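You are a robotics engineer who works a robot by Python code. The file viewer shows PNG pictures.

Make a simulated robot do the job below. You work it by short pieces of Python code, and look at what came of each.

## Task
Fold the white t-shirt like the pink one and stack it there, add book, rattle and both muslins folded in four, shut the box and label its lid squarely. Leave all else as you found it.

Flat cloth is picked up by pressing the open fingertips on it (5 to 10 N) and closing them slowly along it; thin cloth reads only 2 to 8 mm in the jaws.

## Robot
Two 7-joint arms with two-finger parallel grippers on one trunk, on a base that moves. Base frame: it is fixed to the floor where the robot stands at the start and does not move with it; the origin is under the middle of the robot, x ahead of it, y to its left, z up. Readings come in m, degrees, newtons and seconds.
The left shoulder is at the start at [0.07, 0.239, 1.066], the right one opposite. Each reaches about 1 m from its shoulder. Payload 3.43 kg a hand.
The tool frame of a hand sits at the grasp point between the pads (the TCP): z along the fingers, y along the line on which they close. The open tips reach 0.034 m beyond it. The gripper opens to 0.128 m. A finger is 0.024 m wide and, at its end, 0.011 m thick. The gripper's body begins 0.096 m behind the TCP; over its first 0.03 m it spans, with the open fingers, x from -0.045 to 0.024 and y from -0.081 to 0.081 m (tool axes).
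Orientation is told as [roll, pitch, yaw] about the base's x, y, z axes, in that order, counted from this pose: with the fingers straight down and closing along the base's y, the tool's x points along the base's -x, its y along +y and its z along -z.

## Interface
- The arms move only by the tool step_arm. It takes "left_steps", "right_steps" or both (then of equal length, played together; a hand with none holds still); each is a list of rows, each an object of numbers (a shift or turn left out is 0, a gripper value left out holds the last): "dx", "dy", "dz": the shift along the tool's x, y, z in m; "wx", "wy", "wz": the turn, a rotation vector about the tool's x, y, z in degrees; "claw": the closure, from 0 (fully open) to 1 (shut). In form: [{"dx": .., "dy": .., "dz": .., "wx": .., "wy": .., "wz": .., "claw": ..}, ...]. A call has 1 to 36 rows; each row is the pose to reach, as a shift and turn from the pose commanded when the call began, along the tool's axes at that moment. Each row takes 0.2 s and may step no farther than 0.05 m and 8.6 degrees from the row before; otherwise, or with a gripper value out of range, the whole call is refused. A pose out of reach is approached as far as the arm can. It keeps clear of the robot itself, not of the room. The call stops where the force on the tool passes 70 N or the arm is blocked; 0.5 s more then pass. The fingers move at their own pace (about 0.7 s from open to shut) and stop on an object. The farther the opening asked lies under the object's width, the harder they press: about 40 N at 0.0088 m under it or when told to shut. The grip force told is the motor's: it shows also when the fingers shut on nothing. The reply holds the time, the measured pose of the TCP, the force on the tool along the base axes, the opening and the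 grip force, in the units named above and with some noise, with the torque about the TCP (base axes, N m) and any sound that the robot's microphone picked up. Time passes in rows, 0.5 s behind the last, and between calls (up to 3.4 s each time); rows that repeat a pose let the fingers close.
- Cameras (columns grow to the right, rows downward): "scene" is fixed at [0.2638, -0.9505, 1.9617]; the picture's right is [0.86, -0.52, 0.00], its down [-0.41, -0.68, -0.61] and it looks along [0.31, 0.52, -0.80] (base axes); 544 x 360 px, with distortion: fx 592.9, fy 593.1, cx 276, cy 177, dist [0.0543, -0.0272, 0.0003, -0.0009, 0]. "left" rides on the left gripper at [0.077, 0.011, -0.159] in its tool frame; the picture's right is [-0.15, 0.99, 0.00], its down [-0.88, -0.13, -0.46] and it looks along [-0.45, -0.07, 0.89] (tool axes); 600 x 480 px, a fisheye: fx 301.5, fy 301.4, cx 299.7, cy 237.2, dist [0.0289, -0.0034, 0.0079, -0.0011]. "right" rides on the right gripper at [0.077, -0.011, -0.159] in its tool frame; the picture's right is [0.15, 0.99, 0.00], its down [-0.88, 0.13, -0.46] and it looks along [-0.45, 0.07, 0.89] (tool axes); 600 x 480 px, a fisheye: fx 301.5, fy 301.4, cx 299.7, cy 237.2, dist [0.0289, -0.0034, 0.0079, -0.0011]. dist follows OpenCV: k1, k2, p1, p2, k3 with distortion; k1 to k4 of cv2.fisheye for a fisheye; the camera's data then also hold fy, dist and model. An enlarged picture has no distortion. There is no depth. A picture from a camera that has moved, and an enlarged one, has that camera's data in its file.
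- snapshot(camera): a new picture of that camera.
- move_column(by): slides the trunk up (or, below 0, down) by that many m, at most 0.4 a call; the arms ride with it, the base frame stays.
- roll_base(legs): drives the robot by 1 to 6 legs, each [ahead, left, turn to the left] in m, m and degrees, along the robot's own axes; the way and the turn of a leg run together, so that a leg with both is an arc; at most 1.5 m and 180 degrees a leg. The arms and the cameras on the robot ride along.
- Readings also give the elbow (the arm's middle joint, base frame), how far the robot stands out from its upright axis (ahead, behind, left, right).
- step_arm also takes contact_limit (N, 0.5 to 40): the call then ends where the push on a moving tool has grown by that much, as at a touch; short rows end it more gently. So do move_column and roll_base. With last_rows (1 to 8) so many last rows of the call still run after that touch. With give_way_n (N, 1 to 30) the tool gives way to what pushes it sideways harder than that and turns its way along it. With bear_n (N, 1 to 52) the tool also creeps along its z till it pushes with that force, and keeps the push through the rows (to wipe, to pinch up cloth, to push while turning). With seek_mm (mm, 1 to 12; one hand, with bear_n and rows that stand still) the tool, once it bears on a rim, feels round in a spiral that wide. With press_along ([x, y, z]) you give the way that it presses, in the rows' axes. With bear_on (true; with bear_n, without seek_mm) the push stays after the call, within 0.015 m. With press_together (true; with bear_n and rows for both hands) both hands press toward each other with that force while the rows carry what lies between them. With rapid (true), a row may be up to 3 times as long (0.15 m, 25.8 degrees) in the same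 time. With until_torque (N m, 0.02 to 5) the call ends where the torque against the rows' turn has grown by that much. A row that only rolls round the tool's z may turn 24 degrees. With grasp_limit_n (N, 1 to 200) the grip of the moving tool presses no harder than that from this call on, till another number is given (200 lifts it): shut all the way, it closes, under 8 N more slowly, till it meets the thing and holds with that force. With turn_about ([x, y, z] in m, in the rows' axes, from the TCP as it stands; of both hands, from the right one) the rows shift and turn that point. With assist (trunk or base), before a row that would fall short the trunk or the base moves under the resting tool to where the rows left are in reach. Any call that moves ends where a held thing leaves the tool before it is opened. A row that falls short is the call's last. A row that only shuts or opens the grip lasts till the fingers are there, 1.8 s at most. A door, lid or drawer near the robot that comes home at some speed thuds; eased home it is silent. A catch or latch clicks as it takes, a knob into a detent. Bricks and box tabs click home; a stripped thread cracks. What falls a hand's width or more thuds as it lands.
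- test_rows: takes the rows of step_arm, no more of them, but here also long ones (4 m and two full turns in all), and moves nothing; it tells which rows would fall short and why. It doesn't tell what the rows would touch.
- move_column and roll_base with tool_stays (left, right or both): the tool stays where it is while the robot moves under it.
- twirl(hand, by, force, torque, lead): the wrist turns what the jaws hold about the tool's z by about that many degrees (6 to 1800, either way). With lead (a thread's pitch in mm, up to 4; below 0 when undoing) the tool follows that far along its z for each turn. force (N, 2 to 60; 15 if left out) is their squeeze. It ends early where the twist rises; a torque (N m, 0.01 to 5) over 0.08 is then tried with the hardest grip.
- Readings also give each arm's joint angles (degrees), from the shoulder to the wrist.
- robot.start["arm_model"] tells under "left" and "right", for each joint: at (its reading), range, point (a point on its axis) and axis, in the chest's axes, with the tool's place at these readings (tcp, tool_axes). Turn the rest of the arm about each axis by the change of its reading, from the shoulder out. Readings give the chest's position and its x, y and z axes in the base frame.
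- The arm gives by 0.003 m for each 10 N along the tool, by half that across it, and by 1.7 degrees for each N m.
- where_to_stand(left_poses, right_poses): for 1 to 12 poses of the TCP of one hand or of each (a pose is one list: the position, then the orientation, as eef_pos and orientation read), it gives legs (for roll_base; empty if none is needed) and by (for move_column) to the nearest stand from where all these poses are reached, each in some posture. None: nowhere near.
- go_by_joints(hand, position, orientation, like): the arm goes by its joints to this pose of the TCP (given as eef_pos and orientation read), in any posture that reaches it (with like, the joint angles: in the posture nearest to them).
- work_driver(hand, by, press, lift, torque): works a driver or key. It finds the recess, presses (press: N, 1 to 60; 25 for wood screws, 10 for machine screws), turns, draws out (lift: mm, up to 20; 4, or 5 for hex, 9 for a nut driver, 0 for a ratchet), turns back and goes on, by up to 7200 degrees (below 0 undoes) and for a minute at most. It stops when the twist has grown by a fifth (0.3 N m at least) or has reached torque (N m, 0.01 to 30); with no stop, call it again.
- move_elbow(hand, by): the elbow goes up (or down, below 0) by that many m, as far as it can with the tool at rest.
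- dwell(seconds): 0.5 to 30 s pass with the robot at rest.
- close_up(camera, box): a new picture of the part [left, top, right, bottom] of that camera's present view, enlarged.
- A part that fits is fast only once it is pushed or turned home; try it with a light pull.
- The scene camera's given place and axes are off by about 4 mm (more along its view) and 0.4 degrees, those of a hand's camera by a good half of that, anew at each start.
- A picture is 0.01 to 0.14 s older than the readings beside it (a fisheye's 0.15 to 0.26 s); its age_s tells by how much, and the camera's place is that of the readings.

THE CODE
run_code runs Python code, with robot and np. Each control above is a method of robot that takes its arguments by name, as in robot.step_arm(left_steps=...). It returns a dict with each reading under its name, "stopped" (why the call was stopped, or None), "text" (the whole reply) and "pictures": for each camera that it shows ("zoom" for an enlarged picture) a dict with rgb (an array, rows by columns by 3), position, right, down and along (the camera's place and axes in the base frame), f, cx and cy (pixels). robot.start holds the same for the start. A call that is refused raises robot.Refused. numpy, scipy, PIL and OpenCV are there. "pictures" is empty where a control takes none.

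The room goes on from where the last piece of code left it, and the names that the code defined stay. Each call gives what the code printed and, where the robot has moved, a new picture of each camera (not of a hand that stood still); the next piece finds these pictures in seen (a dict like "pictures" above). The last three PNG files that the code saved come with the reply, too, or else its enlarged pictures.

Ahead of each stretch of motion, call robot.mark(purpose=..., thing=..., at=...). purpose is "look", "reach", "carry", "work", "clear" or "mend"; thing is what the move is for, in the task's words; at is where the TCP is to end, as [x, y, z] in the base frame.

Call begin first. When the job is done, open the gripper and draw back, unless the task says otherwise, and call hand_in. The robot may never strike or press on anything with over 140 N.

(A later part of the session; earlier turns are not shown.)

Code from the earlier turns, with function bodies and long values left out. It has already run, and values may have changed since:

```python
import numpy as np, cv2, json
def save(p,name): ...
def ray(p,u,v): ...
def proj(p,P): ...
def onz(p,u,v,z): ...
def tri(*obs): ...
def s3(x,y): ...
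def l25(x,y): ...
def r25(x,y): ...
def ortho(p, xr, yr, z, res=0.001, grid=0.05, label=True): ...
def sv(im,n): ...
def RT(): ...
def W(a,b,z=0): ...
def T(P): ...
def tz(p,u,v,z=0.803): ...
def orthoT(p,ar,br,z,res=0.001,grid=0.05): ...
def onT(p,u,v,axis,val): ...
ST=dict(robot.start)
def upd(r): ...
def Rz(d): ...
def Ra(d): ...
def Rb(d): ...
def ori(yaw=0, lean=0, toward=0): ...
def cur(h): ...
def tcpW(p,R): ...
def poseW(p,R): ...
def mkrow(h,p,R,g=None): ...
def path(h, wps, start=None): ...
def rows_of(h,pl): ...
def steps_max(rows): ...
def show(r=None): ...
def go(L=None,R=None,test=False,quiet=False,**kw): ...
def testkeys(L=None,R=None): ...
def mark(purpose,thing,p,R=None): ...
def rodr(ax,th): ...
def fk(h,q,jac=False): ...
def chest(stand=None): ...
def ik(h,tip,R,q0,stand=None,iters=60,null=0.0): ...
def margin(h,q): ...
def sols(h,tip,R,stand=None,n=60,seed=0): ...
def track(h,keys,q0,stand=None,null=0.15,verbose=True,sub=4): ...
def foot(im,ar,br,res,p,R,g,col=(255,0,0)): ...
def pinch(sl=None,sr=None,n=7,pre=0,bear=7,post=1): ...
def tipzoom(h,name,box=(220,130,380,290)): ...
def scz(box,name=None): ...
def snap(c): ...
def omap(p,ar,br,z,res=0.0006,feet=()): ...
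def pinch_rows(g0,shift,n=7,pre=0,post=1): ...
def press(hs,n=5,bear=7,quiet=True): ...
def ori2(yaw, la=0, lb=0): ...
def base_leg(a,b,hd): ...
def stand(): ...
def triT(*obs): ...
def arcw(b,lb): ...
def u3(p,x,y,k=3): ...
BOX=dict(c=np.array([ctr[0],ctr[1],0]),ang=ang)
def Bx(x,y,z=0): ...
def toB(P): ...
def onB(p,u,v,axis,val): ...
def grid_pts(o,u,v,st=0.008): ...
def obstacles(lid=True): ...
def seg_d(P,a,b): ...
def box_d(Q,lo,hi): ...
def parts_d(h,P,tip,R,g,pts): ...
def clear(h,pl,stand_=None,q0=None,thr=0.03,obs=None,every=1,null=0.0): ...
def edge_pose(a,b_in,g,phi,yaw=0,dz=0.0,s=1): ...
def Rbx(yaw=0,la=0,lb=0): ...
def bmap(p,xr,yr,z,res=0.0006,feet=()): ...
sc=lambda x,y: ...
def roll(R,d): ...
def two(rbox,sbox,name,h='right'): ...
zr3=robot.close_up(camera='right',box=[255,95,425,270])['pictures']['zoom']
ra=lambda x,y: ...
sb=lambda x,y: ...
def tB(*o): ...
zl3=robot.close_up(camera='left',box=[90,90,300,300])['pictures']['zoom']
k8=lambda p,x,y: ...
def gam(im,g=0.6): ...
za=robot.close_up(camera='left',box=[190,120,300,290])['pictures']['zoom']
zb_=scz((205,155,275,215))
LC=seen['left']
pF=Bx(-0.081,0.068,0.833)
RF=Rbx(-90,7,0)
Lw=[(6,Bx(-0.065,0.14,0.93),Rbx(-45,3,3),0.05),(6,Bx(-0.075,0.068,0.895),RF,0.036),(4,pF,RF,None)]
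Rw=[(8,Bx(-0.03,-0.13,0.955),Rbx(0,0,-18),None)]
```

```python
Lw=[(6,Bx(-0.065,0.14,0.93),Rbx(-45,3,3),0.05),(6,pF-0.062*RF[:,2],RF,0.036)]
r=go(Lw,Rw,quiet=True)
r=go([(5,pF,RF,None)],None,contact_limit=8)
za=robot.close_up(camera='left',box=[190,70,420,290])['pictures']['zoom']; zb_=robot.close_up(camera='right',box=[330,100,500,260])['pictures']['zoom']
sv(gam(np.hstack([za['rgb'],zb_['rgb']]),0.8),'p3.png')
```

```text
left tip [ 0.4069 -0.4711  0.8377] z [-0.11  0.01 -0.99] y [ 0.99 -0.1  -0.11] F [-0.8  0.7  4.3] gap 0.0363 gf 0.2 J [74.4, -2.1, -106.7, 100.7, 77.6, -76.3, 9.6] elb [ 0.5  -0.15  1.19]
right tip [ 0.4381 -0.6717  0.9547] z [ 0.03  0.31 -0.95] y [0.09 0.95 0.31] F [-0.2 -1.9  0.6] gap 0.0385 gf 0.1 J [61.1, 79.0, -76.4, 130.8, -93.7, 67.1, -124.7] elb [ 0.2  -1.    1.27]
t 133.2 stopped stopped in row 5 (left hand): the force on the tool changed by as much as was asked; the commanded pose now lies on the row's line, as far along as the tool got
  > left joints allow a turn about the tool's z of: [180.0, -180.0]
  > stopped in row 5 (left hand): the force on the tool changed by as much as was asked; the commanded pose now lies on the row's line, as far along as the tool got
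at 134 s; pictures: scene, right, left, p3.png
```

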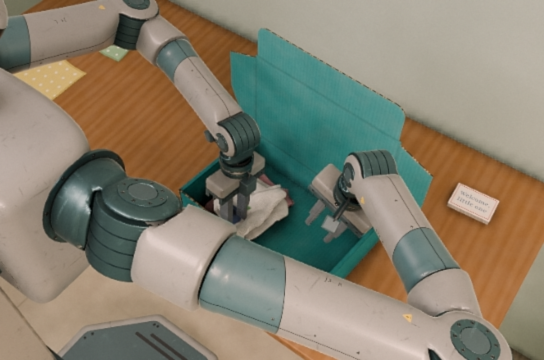

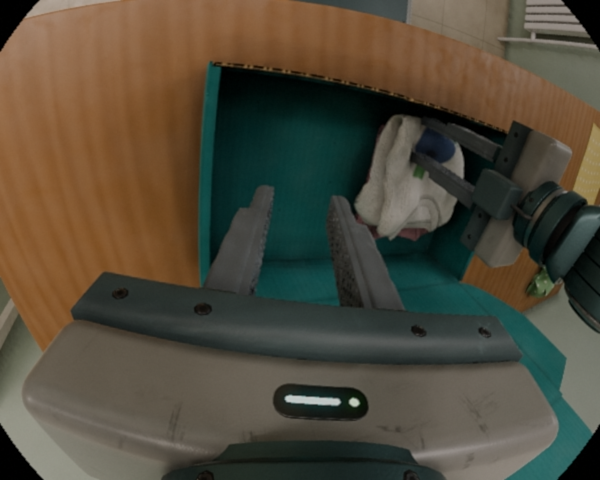

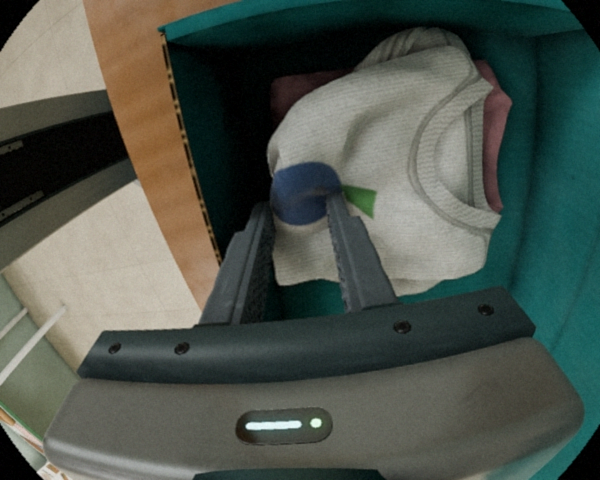

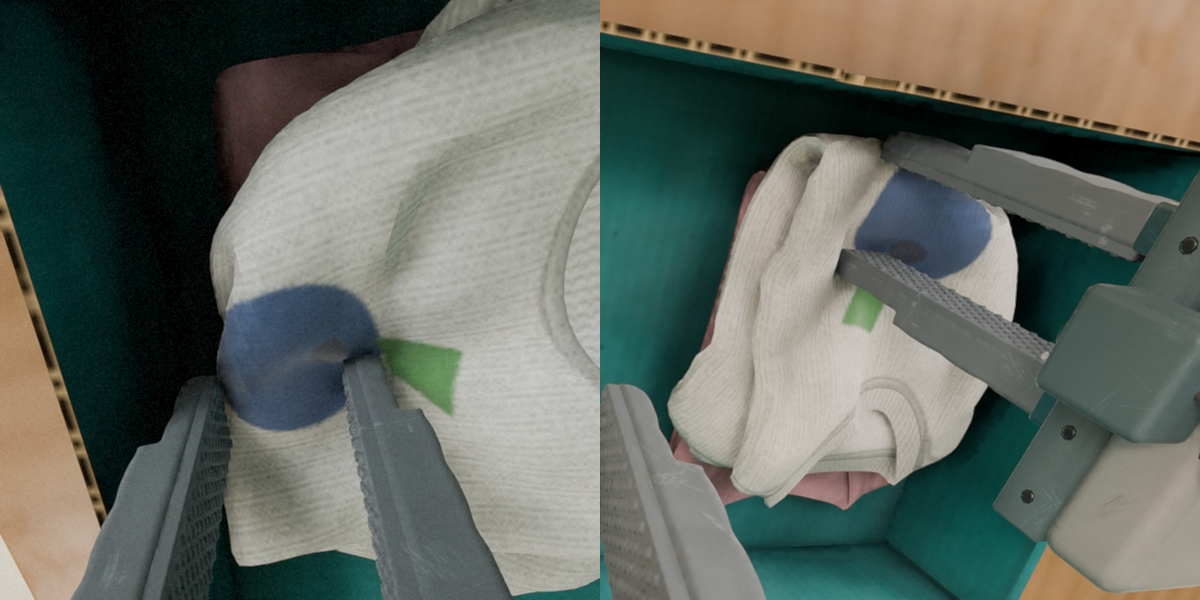

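```python
p0,R0c=cur('left'); yv=R0c[:,1]*[1,1,0]
r=go([(1,p0+yv*0.003,None,0.029),(1,p0+yv*0.0065,None,0.022),(1,p0+yv*0.010,None,0.015),(1,p0+yv*0.013,None,0.0),(1,None,None,None)],None)
Lw=[(7,Bx(-0.055,0.085,0.905),Rbx(-90,0,0),None)]
r=go(Lw,None)
za=robot.close_up(camera='left',box=[190,50,420,290])['pictures']['zoom']; zb_=robot.close_up(camera='right',box=[330,90,500,260])['pictures']['zoom']
sv(gam(np.hstack([za['rgb'],zb_['rgb'],cv2.resize(scz((195,155,295,235))['rgb'],(800,600))]),0.8),'p4.png')
```

```text
left tip [ 0.4181 -0.472   0.8368] z [-0.12  0.01 -0.99] y [ 0.99 -0.09 -0.12] F [-2.  -0.3  2.6] gap 0.0063 gf 6.5 J [74.5, -2.1, -106.3, 98.5, 78.7, -76.4, 7.6] elb [ 0.5  -0.15  1.19]
right tip [ 0.4379 -0.6719  0.9549] z [ 0.03  0.31 -0.95] y [0.09 0.95 0.31] F [-0.4 -1.7  0.4] gap 0.0385 gf 0.0 J [61.1, 79.0, -76.3, 130.8, -93.7, 67.1, -124.7] elb [ 0.2  -1.    1.27]
t 136.7 stopped None
  > left joints allow a turn about the tool's z of: [180.0, -180.0]
left tip [ 0.4334 -0.4561  0.9049] z [-0.01  0.   -1.  ] y [ 1.   -0.1  -0.01] F [-1.1 -0.1 -0.2] gap 0.0059 gf 4.2 J [81.1, 0.4, -103.2, 108.2, 77.3, -80.2, 13.8] elb [ 0.51 -0.13  1.24]
right tip [ 0.4381 -0.6718  0.9548] z [ 0.03  0.31 -0.95] y [0.09 0.95 0.31] F [-0.2 -1.7  0.4] gap 0.0385 gf 0.2 J [61.1, 79.0, -76.3, 130.8, -93.7, 67.0, -124.7] elb [ 0.2  -1.    1.27]
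t 138.5 stopped None
  > left joints allow a turn about the tool's z of: [180.0, -170.0]
at 139 s; pictures: scene, left, p4.png
```

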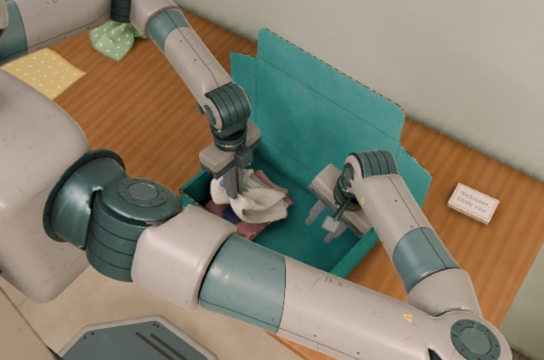

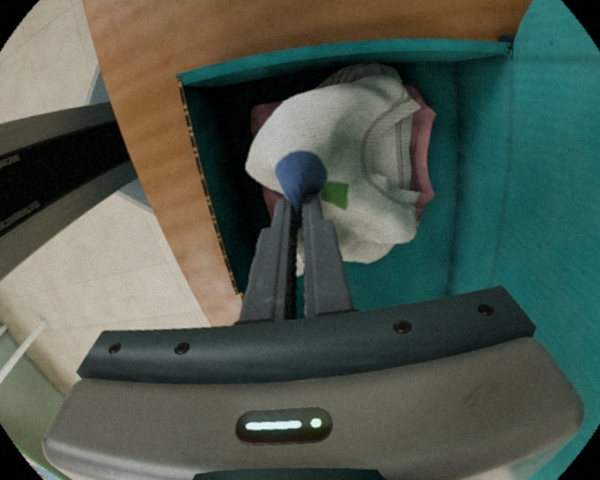

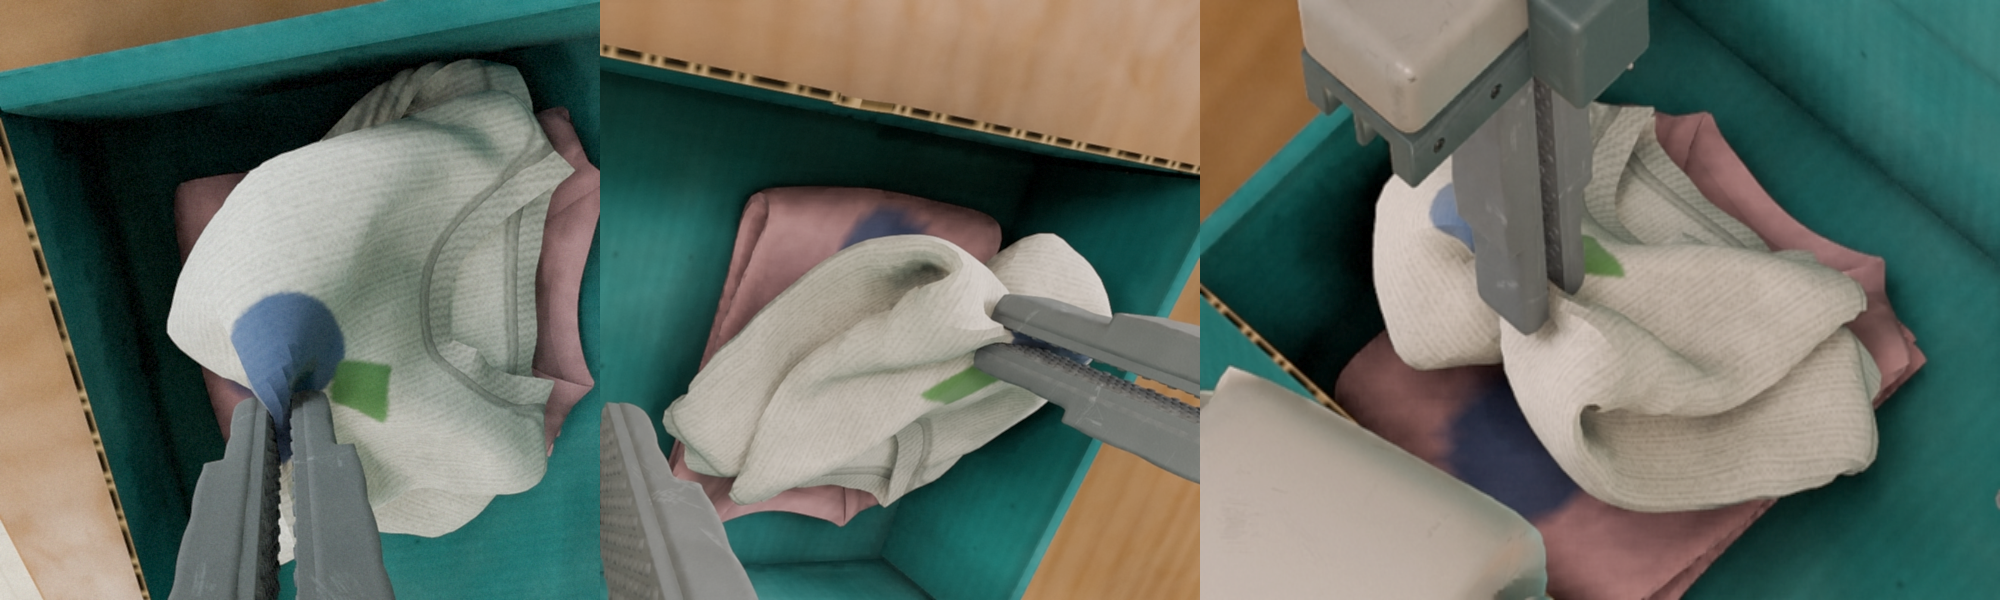

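```python
zs4=scz((195,155,295,235)); s4=lambda x,y:(zs4,(x-1200)*544/800,y*358/600)
print('corner?',tB((za,168,333),s4(1408,366)))
print('corner?',tB((za,168,333),(zb_,452,234)))
print('corner?',tB((zb_,452,234),s4(1408,366)))
print('neckL',tB((za,574,170),s4(1654,108)), 'neckR',tB((za,553,380),s4(1866,283)))
print('right corner',tB((zb_,350,268),s4(1583,408)))
print('pink near-left',toB(tz(za,178,185,0.815)).round(3),'pink neck',toB(tz(*s4(1712,115),0.818)).round(3),toB(tz(*s4(1884,257),0.818)).round(3))
zc_1=robot.close_up(camera='scene',box=[205,165,255,215])['pictures']['zoom']; zc_2=robot.close_up(camera='left',box=[230,50,430,220])['pictures']['zoom']
sv(gam(np.hstack([cv2.resize(zc_1['rgb'],(1094,720),interpolation=cv2.INTER_CUBIC),cv2.resize(zc_2['rgb'],(720,720),interpolation=cv2.INTER_CUBIC)]),0.8),'p5.png')
```

```text
corner? (array([-0.089,  0.112,  0.877]), [0.0016, 0.0016])
corner? (array([-0.09 ,  0.114,  0.88 ]), [0.0003, 0.0003])
corner? (array([-0.091,  0.107,  0.885]), [0.0003, 0.0003])
neckL (array([0.063, 0.14 , 0.832]), [0.0001, 0.0001]) neckR (array([0.072, 0.047, 0.807]), [0.0038, 0.0038])
right corner (array([-0.076,  0.039,  0.909]), [0.0015, 0.0015])
pink near-left [-0.087  0.157  0.815] pink neck [0.083 0.129 0.818] [0.082 0.044 0.818]
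at 139 s; pictures: p5.png
```

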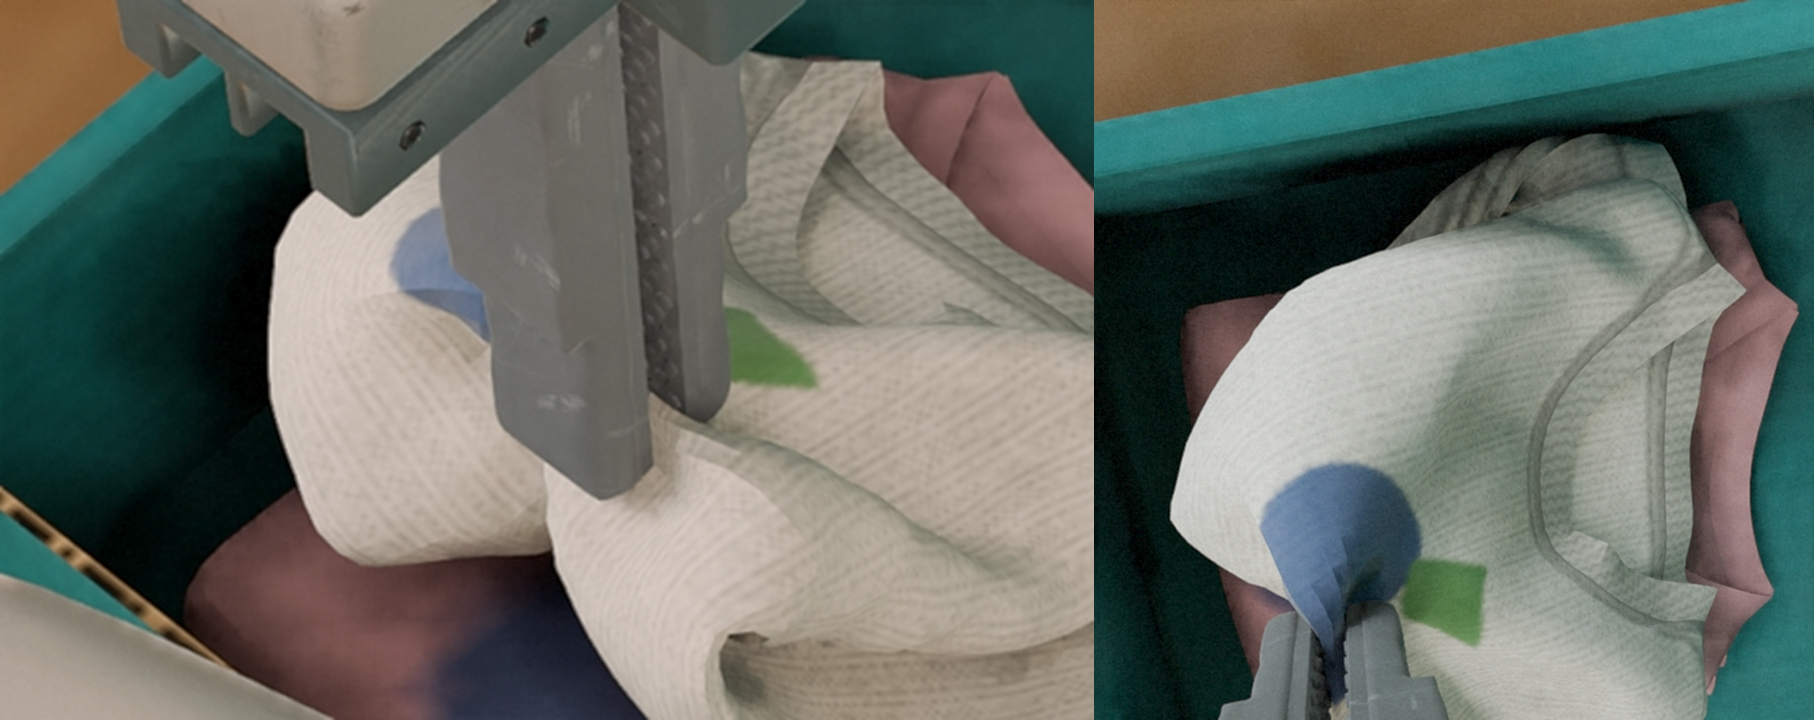

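```python
Lw=[(4,Bx(-0.058,0.122,0.900),Rbx(-90,-4,-14),None),(5,Bx(-0.072,0.126,0.852),Rbx(-90,-8,-16),None),(6,Bx(-0.074,0.066,0.843),Rbx(-90,-4,-6),None)]
go(Lw,None,test=True); clear('left',path('left',Lw),thr=0.04)
r=go(Lw,None)
def look3(name,lbox=(190,50,420,290),rbox=(330,90,500,260),sbox=(195,155,295,235),g=0.8):
    a=robot.close_up(camera='left',box=list(lbox))['pictures']['zoom']; b=robot.close_up(camera='right',box=list(rbox))['pictures']['zoom']; c=scz(sbox)
    sv(gam(np.hstack([a['rgb'],b['rgb'],cv2.copyMakeBorder(cv2.resize(c['rgb'],None,fx=1.4,fy=1.4,interpolation=cv2.INTER_CUBIC),0,600-int(round(c['rgb'].shape[0]*1.4)),0,0,0)]),g),name); return a,b,c
za,zb_,zs4=look3('p6.png')
```

```text
{'left_steps': (15, (np.float64(0.0145), np.float64(3.66)))}
every row is in reach
left ikerr 0.0 margin(deg,joint,row) (15, 2, 15) qend [  77.   -8. -111.  102.   71.  -82.   20.] elb [ 0.5  -0.19  1.21] | {'walls-fing': (0.021, 11)}
left tip [ 0.4119 -0.4741  0.843 ] z [ 0.09  0.1  -0.99] y [ 0.99 -0.09  0.08] F [-0.1  1.   0.5] gap 0.0059 gf 4.3 J [76.9, -8.1, -110.7, 103.1, 70.4, -82.4, 20.9] elb [ 0.5  -0.19  1.21]
right tip [ 0.438  -0.672   0.9547] z [ 0.03  0.31 -0.95] y [0.09 0.95 0.31] F [-0.3 -1.8  0.6] gap 0.0385 gf 0.1 J [61.1, 79.0, -76.4, 130.8, -93.8, 67.0, -124.7] elb [ 0.2  -1.    1.27]
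t 142.0 stopped None
  > left joints allow a turn about the tool's z of: [200.0, -170.0]
at 142 s; pictures: scene, left, p6.png
```

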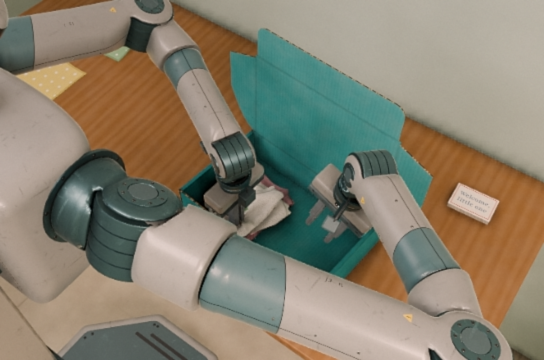

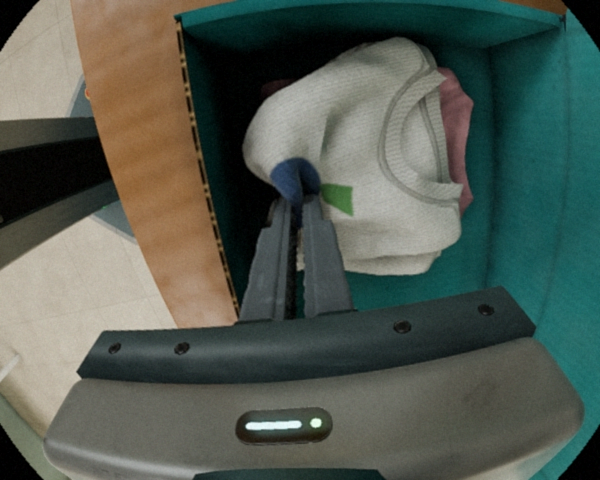

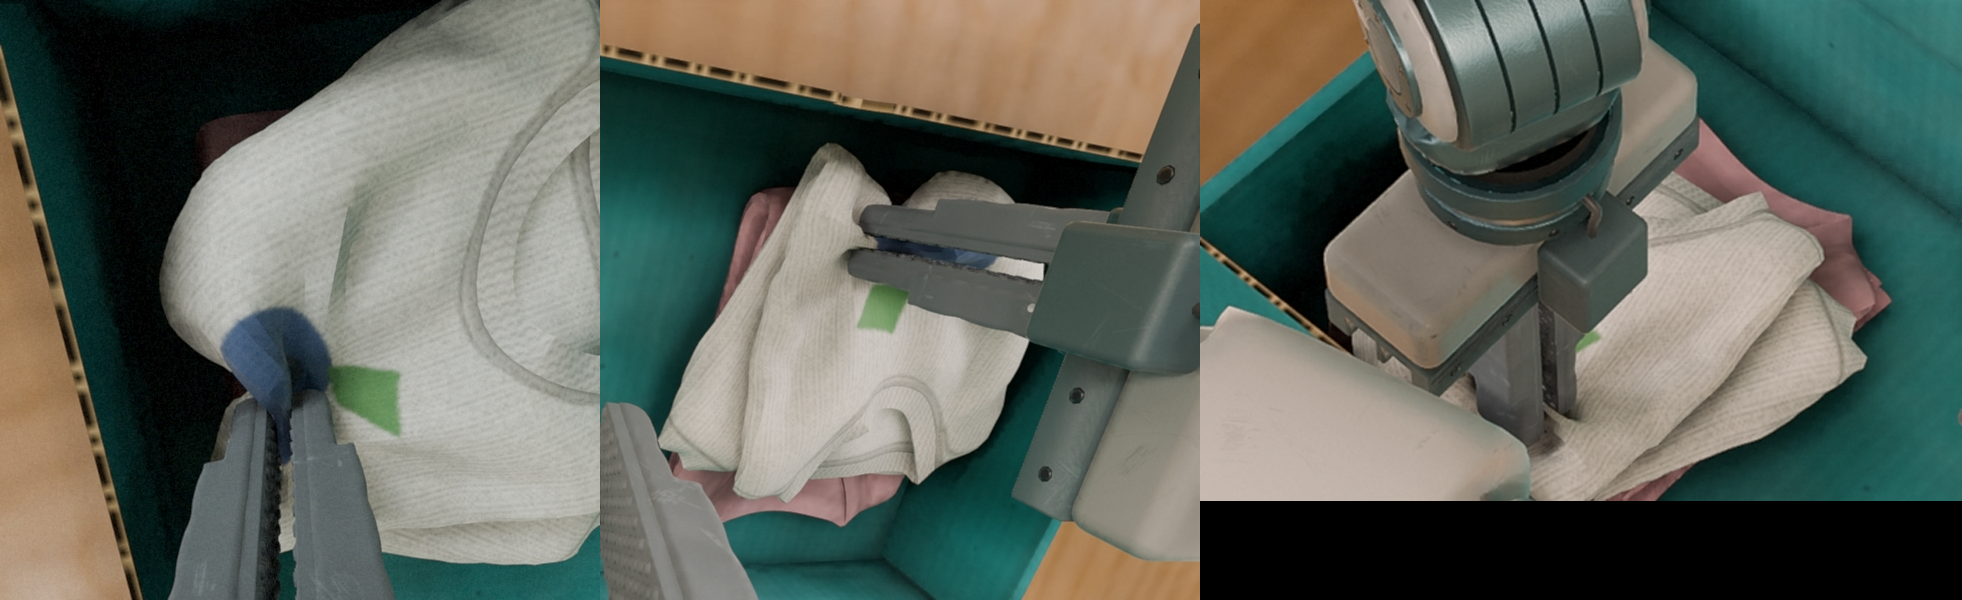

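```python
Lw=[(3,Bx(-0.077,0.066,0.848),Rbx(-90,0,-4),0.034),(5,Bx(-0.07,0.075,0.905),Rbx(-90,0,3),0.05)]
r=go(Lw,None)
za,zb_,zs4=look3('p7.png',lbox=(200,50,470,300))
```

```text
left tip [ 0.4162 -0.4645  0.9047] z [-0.01 -0.06 -1.  ] y [ 1.   -0.09 -0.  ] F [-0.5 -0.1 -0.3] gap 0.05 gf 0.0 J [80.6, 0.8, -103.5, 111.3, 75.0, -77.6, 17.1] elb [ 0.51 -0.13  1.24]
right tip [ 0.4381 -0.6715  0.9549] z [ 0.03  0.31 -0.95] y [0.09 0.95 0.31] F [-0.3 -1.4  0.4] gap 0.0385 gf 0.1 J [61.0, 79.0, -76.4, 130.8, -93.8, 67.0, -124.8] elb [ 0.2  -1.    1.27]
t 144.2 stopped None
  > left joints allow a turn about the tool's z of: [190.0, -170.0]
at 144 s; pictures: scene, left, p7.png
```

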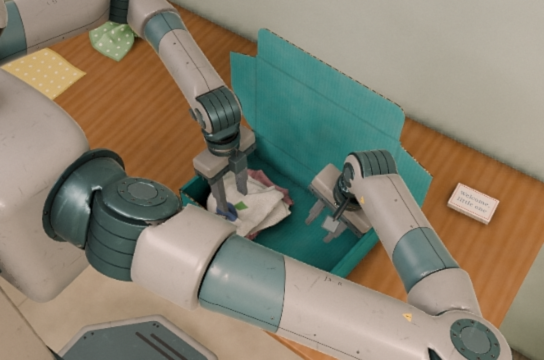

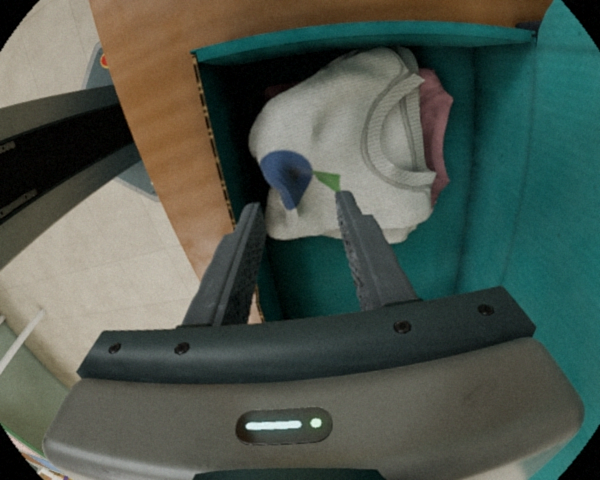

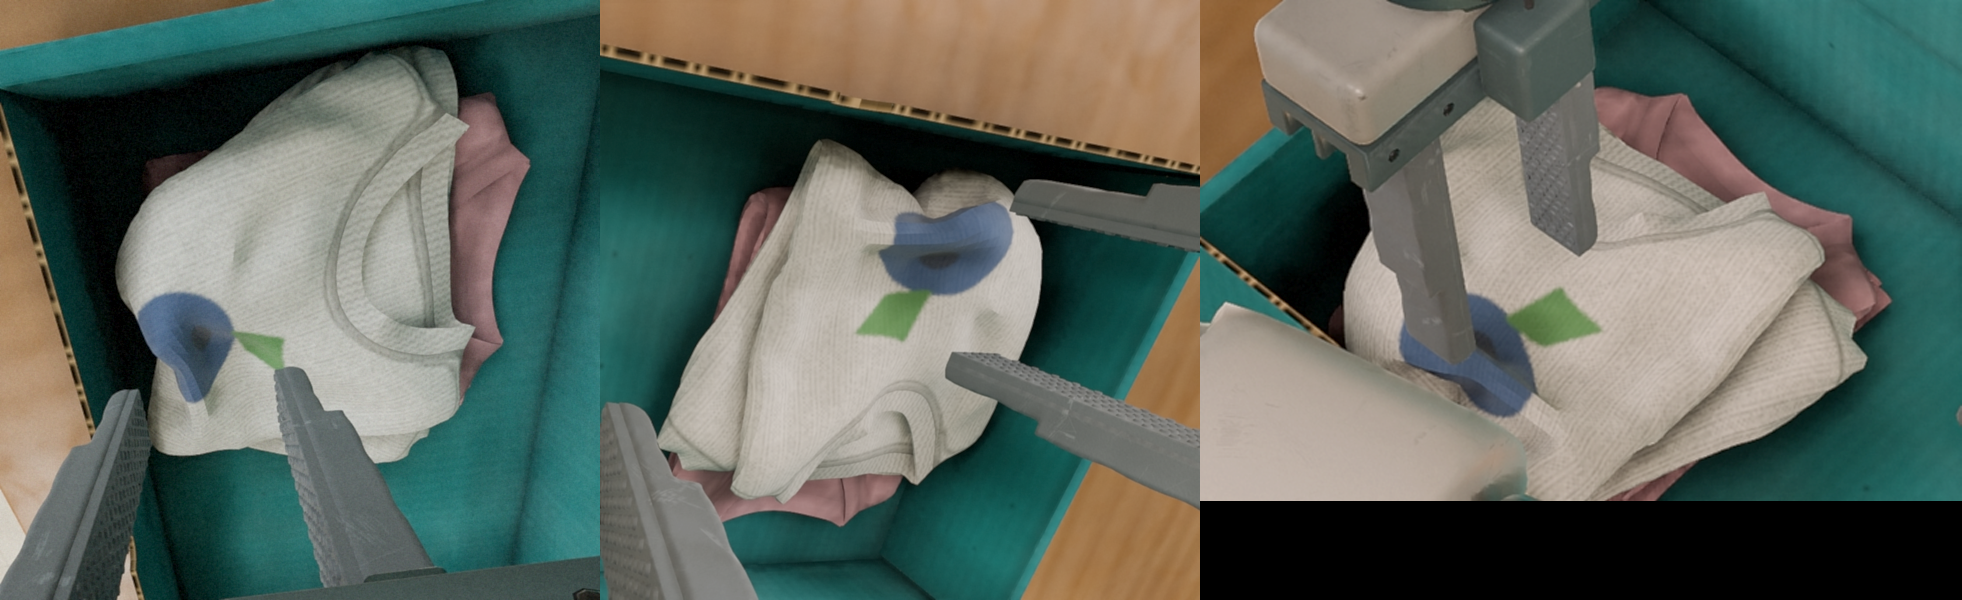

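```python
def stereo(pa,pb,xr,yr,zs,res=0.001,win=11,frame='B'):
    xs=np.arange(xr[1],xr[0],-res); ys=np.arange(yr[1],yr[0],-res); Y,X=np.meshgrid(ys,xs)
    def g(p): 
        im=cv2.cvtColor(p['rgb'],cv2.COLOR_RGB2GRAY).astype(np.float32); im=np.log(im+8); return cv2.GaussianBlur(im,(0,0),0.9)
    ga,gb=g(pa),g(pb); best=np.full(X.shape,-2.);Z=np.zeros(X.shape)
    for z in zs:
        P=np.stack([X,Y,np.full_like(X,z)],-1)
        if frame=='B': P=P@Rz(BOX['ang']).T+BOX['c']
        P=P@RT().T
        ua=proj(pa,P).astype(np.float32);ub=proj(pb,P).astype(np.float32)
        A=cv2.remap(ga,ua[...,0],ua[...,1],cv2.INTER_LINEAR);B=cv2.remap(gb,ub[...,0],ub[...,1],cv2.INTER_LINEAR)
        f=lambda I:cv2.GaussianBlur(I,(0,0),win/3)
        ma,mb=f(A),f(B); c=(f(A*B)-ma*mb)/np.sqrt(np.maximum(f(A*A)-ma*ma,1e-6)*np.maximum(f(B*B)-mb*mb,1e-6))
        m=c>best;best[m]=c[m];Z[m]=z
    return Z,best
z_big=robot.close_up(camera='left',box=[235,35,375,175])['pictures']['zoom']
z_sc=robot.close_up(camera='scene',box=[200,165,260,225])['pictures']['zoom']
sv(gam(np.hstack([cv2.resize(z_big['rgb'],(900,900),interpolation=cv2.INTER_CUBIC),bmap(za,(-.125,.10),(-.03,.195),0.84,0.00025)[:900]]),0.65),'p8.png')
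print('dot',tB((za,207,335),(zb_,335,260)),'leaf tip',tB((za,282,369),(zb_,256,332)),'neckL',tB((za,468,126),(zb_,318,484)),'neckR',tB((za,474,327),(zb_,184,503)),'near right',tB((za,158,452),(zb_,222,141)))
```

```text
dot (array([-0.071,  0.086,  0.855]), [0.0014, 0.0014]) leaf tip (array([-0.038,  0.062,  0.85 ]), [0.0009, 0.0009]) neckL (array([0.046, 0.151, 0.836]), [0.0024, 0.0024]) neckR (array([0.055, 0.065, 0.838]), [0.0028, 0.0028]) near right (array([-0.108,  0.021,  0.843]), [0.0017, 0.0017])
at 144 s; pictures: p8.png
```

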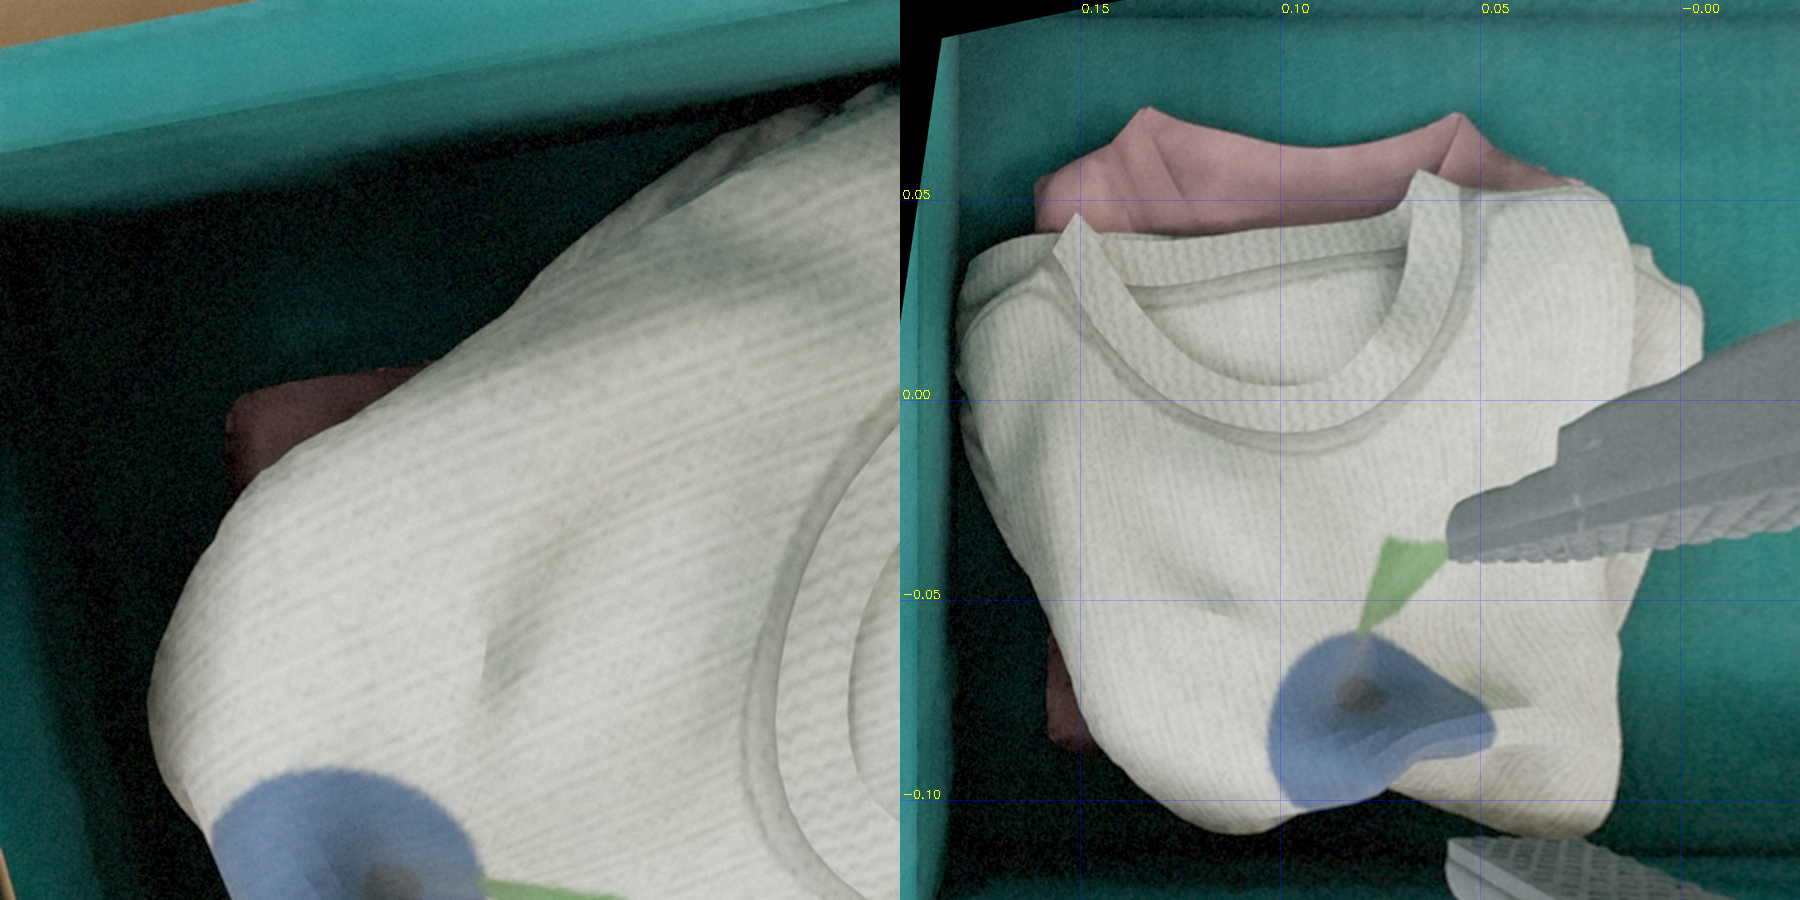

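```python
RN=Rbx(-90,-4,-5); pN=Bx(0.040,0.150,0.828)
Lw=[(7,Bx(0.030,0.145,0.888),RN,0.030),(3,Bx(0.0385,0.148,0.850),RN,None)]
W5=[(3,pN,RN,None),(3,Bx(0.028,0.15,0.83),RN,0.004),(4,Bx(0.042,0.141,0.848),Rbx(-90,-12,-5),None),(4,Bx(0.062,0.131,0.836),Rbx(-90,-20,-5),None),(4,Bx(0.058,0.131,0.88),Rbx(-90,-20,-5),0.025)]
go(Lw+W5,None,test=True); clear('left',path('left',Lw+W5),thr=0.04)
mark('mend','white t-shirt',pN,RN)
r=go(Lw,None,quiet=True)
r=go([(3,pN,RN,None)],None,contact_limit=4)
za,zb_,zs4=look3('p9.png',lbox=(200,90,420,300))
```

```text
{'left_steps': (28, (np.float64(0.0258), np.float64(2.0)))}
every row is in reach
left ikerr 0.0001 margin(deg,joint,row) (23, 2, 24) qend [  83.    1. -112.  104.   58.  -81.   17.] elb [ 0.51 -0.12  1.25] | {'walls-fing': (0.019, 15), 'lid-body': (0.018, 13), 'lid-fing': (0.039, 28)}
left tip [ 0.533  -0.4013  0.8315] z [ 0.08  0.08 -0.99] y [ 0.99 -0.09  0.07] F [-1.1  0.8  2.4] gap 0.03 gf 0.3 J [78.6, 3.9, -109.7, 95.6, 71.6, -76.3, 1.6] elb [ 0.51 -0.1   1.22]
right tip [ 0.4381 -0.6717  0.9547] z [ 0.03  0.31 -0.95] y [0.09 0.95 0.31] F [-0.4 -1.4  0.6] gap 0.0385 gf 0.0 J [61.1, 79.0, -76.4, 130.8, -93.7, 67.0, -124.8] elb [ 0.2  -1.    1.27]
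t 148.3 stopped stopped in row 3 (left hand): the force on the tool changed by as much as was asked; the commanded pose now lies on the row's line, as far along as the tool got
  > left joints allow a turn about the tool's z of: [170.0, -200.0]
  > stopped in row 3 (left hand): the force on the tool changed by as much as was asked; the commanded pose now lies on the row's line, as far along as the tool got
at 148 s; pictures: scene, left, p9.png
```

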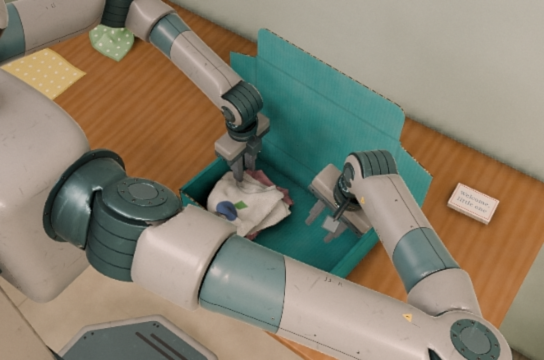

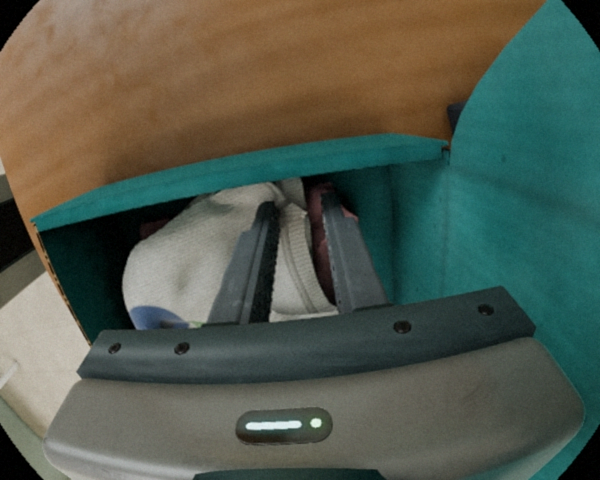

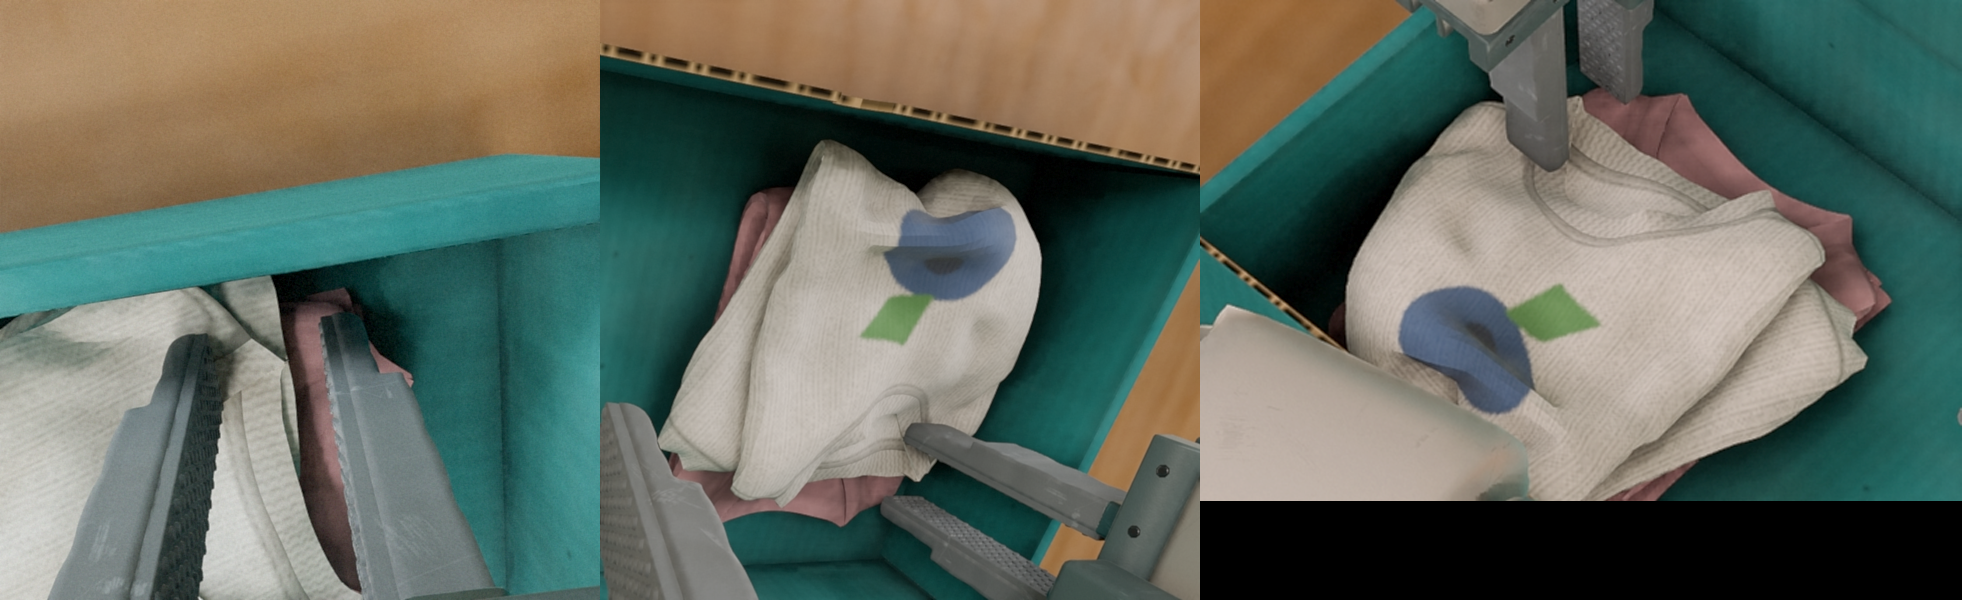

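```python
p0,R0c=cur('left'); yv=-R0c[:,1]*[1,1,0]
r=go([(1,p0+yv*0.004,None,0.022),(1,p0+yv*0.008,None,0.014),(1,p0+yv*0.012,None,0.0),(1,None,None,None)],None,quiet=True); print(ST['left_finger_gap'],ST['left_gripper_force'])
if ST['left_finger_gap']>0.0012:
    r=go([(4,Bx(0.040,0.141,0.850),Rbx(-90,-12,-5),None),(5,Bx(0.062,0.130,0.840),Rbx(-90,-20,-5),None)],None)
za,zb_,zs4=look3('p1.png',lbox=(100,100,420,330))
```

```text
0.0019 40.2
left tip [ 0.5523 -0.4228  0.8394] z [ 0.34  0.05 -0.94] y [ 0.94 -0.08  0.34] F [-1.2  0.6 -0.4] gap 0.0019 gf 40.1 J [79.0, 1.0, -113.2, 101.3, 54.6, -79.0, 16.0] elb [ 0.51 -0.13  1.22]
right tip [ 0.4382 -0.6716  0.9549] z [ 0.03  0.31 -0.95] y [0.09 0.95 0.31] F [-0.2 -1.2  0.7] gap 0.0385 gf 0.1 J [61.1, 79.0, -76.3, 130.9, -93.7, 67.1, -124.7] elb [ 0.2  -1.    1.27]
t 151.8 stopped None
  > left joints allow a turn about the tool's z of: [210.0, -220.0]
at 152 s; pictures: scene, left, p1.png
```

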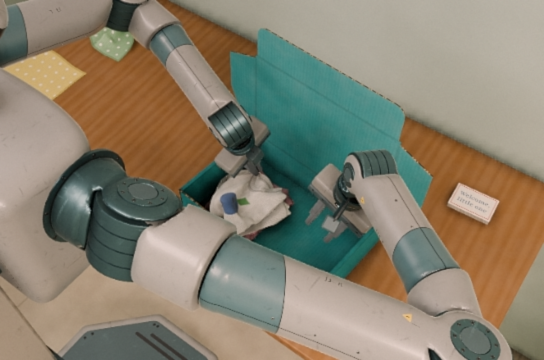

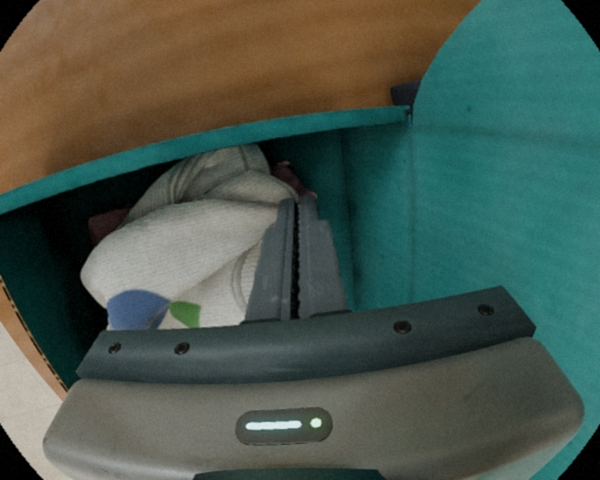

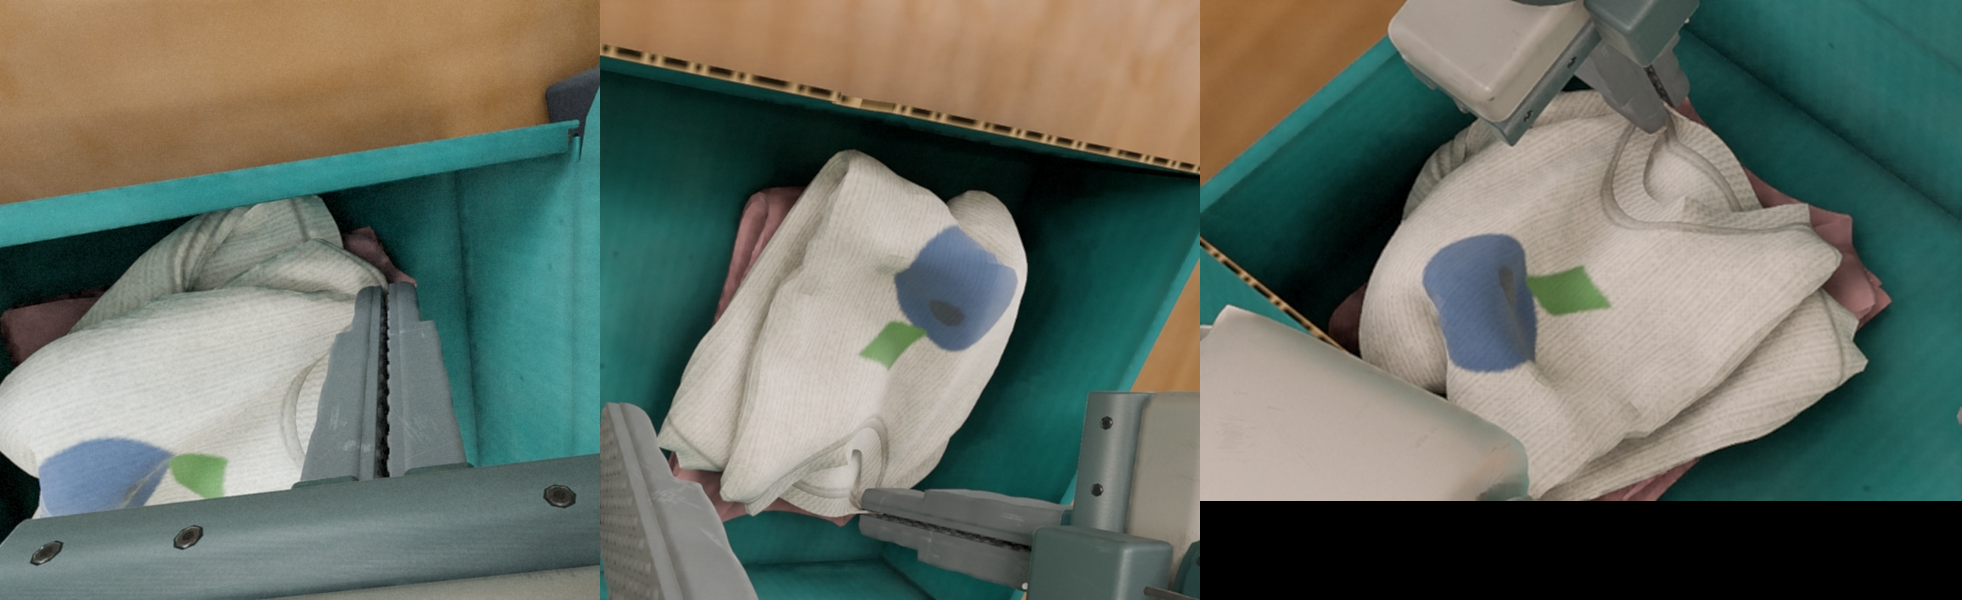

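```python
s14=lambda p,x,y:(p,(x-1200)/1.4,y/1.4)
print('neckR',tB((zb_,152,517),s14(zs4,1808,205)), [toB(tz(zb_,152,517,z)).round(3) for z in(0.83,0.84,0.85)],[toB(tz(*s14(zs4,1808,205),z)).round(3) for z in(0.83,0.84,0.85)])
print('shoulderR',[toB(tz(zb_,122,495,z)).round(3) for z in(0.83,0.84)],[toB(tz(*s14(zs4,1842,257),z)).round(3) for z in(0.83,0.84)])
print('hem corner',toB(tz(*s14(zs4,1866,362),0.825)).round(3),toB(tz(*s14(zs4,1856,318),0.825)).round(3))
a1=robot.close_up(camera='right',box=[340,190,430,255])['pictures']['zoom']; a2=scz((245,170,300,215))
sv(gam(np.hstack([cv2.resize(a1['rgb'],(716,716),interpolation=cv2.INTER_CUBIC),cv2.resize(a2['rgb'],(1088,716),interpolation=cv2.INTER_CUBIC)]),0.8),'p2.png')
```

```text
neckR (array([0.063, 0.05 , 0.836]), [0.0016, 0.0016]) [array([0.064, 0.055, 0.83 ]), array([0.059, 0.046, 0.84 ]), array([0.053, 0.038, 0.85 ])] [array([0.068, 0.054, 0.83 ]), array([0.062, 0.049, 0.84 ]), array([0.057, 0.044, 0.85 ])]
shoulderR [array([0.051, 0.033, 0.83 ]), array([0.046, 0.025, 0.84 ])] [array([0.058, 0.028, 0.83 ]), array([0.053, 0.024, 0.84 ])]
hem corner [ 0.031 -0.007  0.825] [0.043 0.008 0.825]
at 152 s; pictures: p2.png
```

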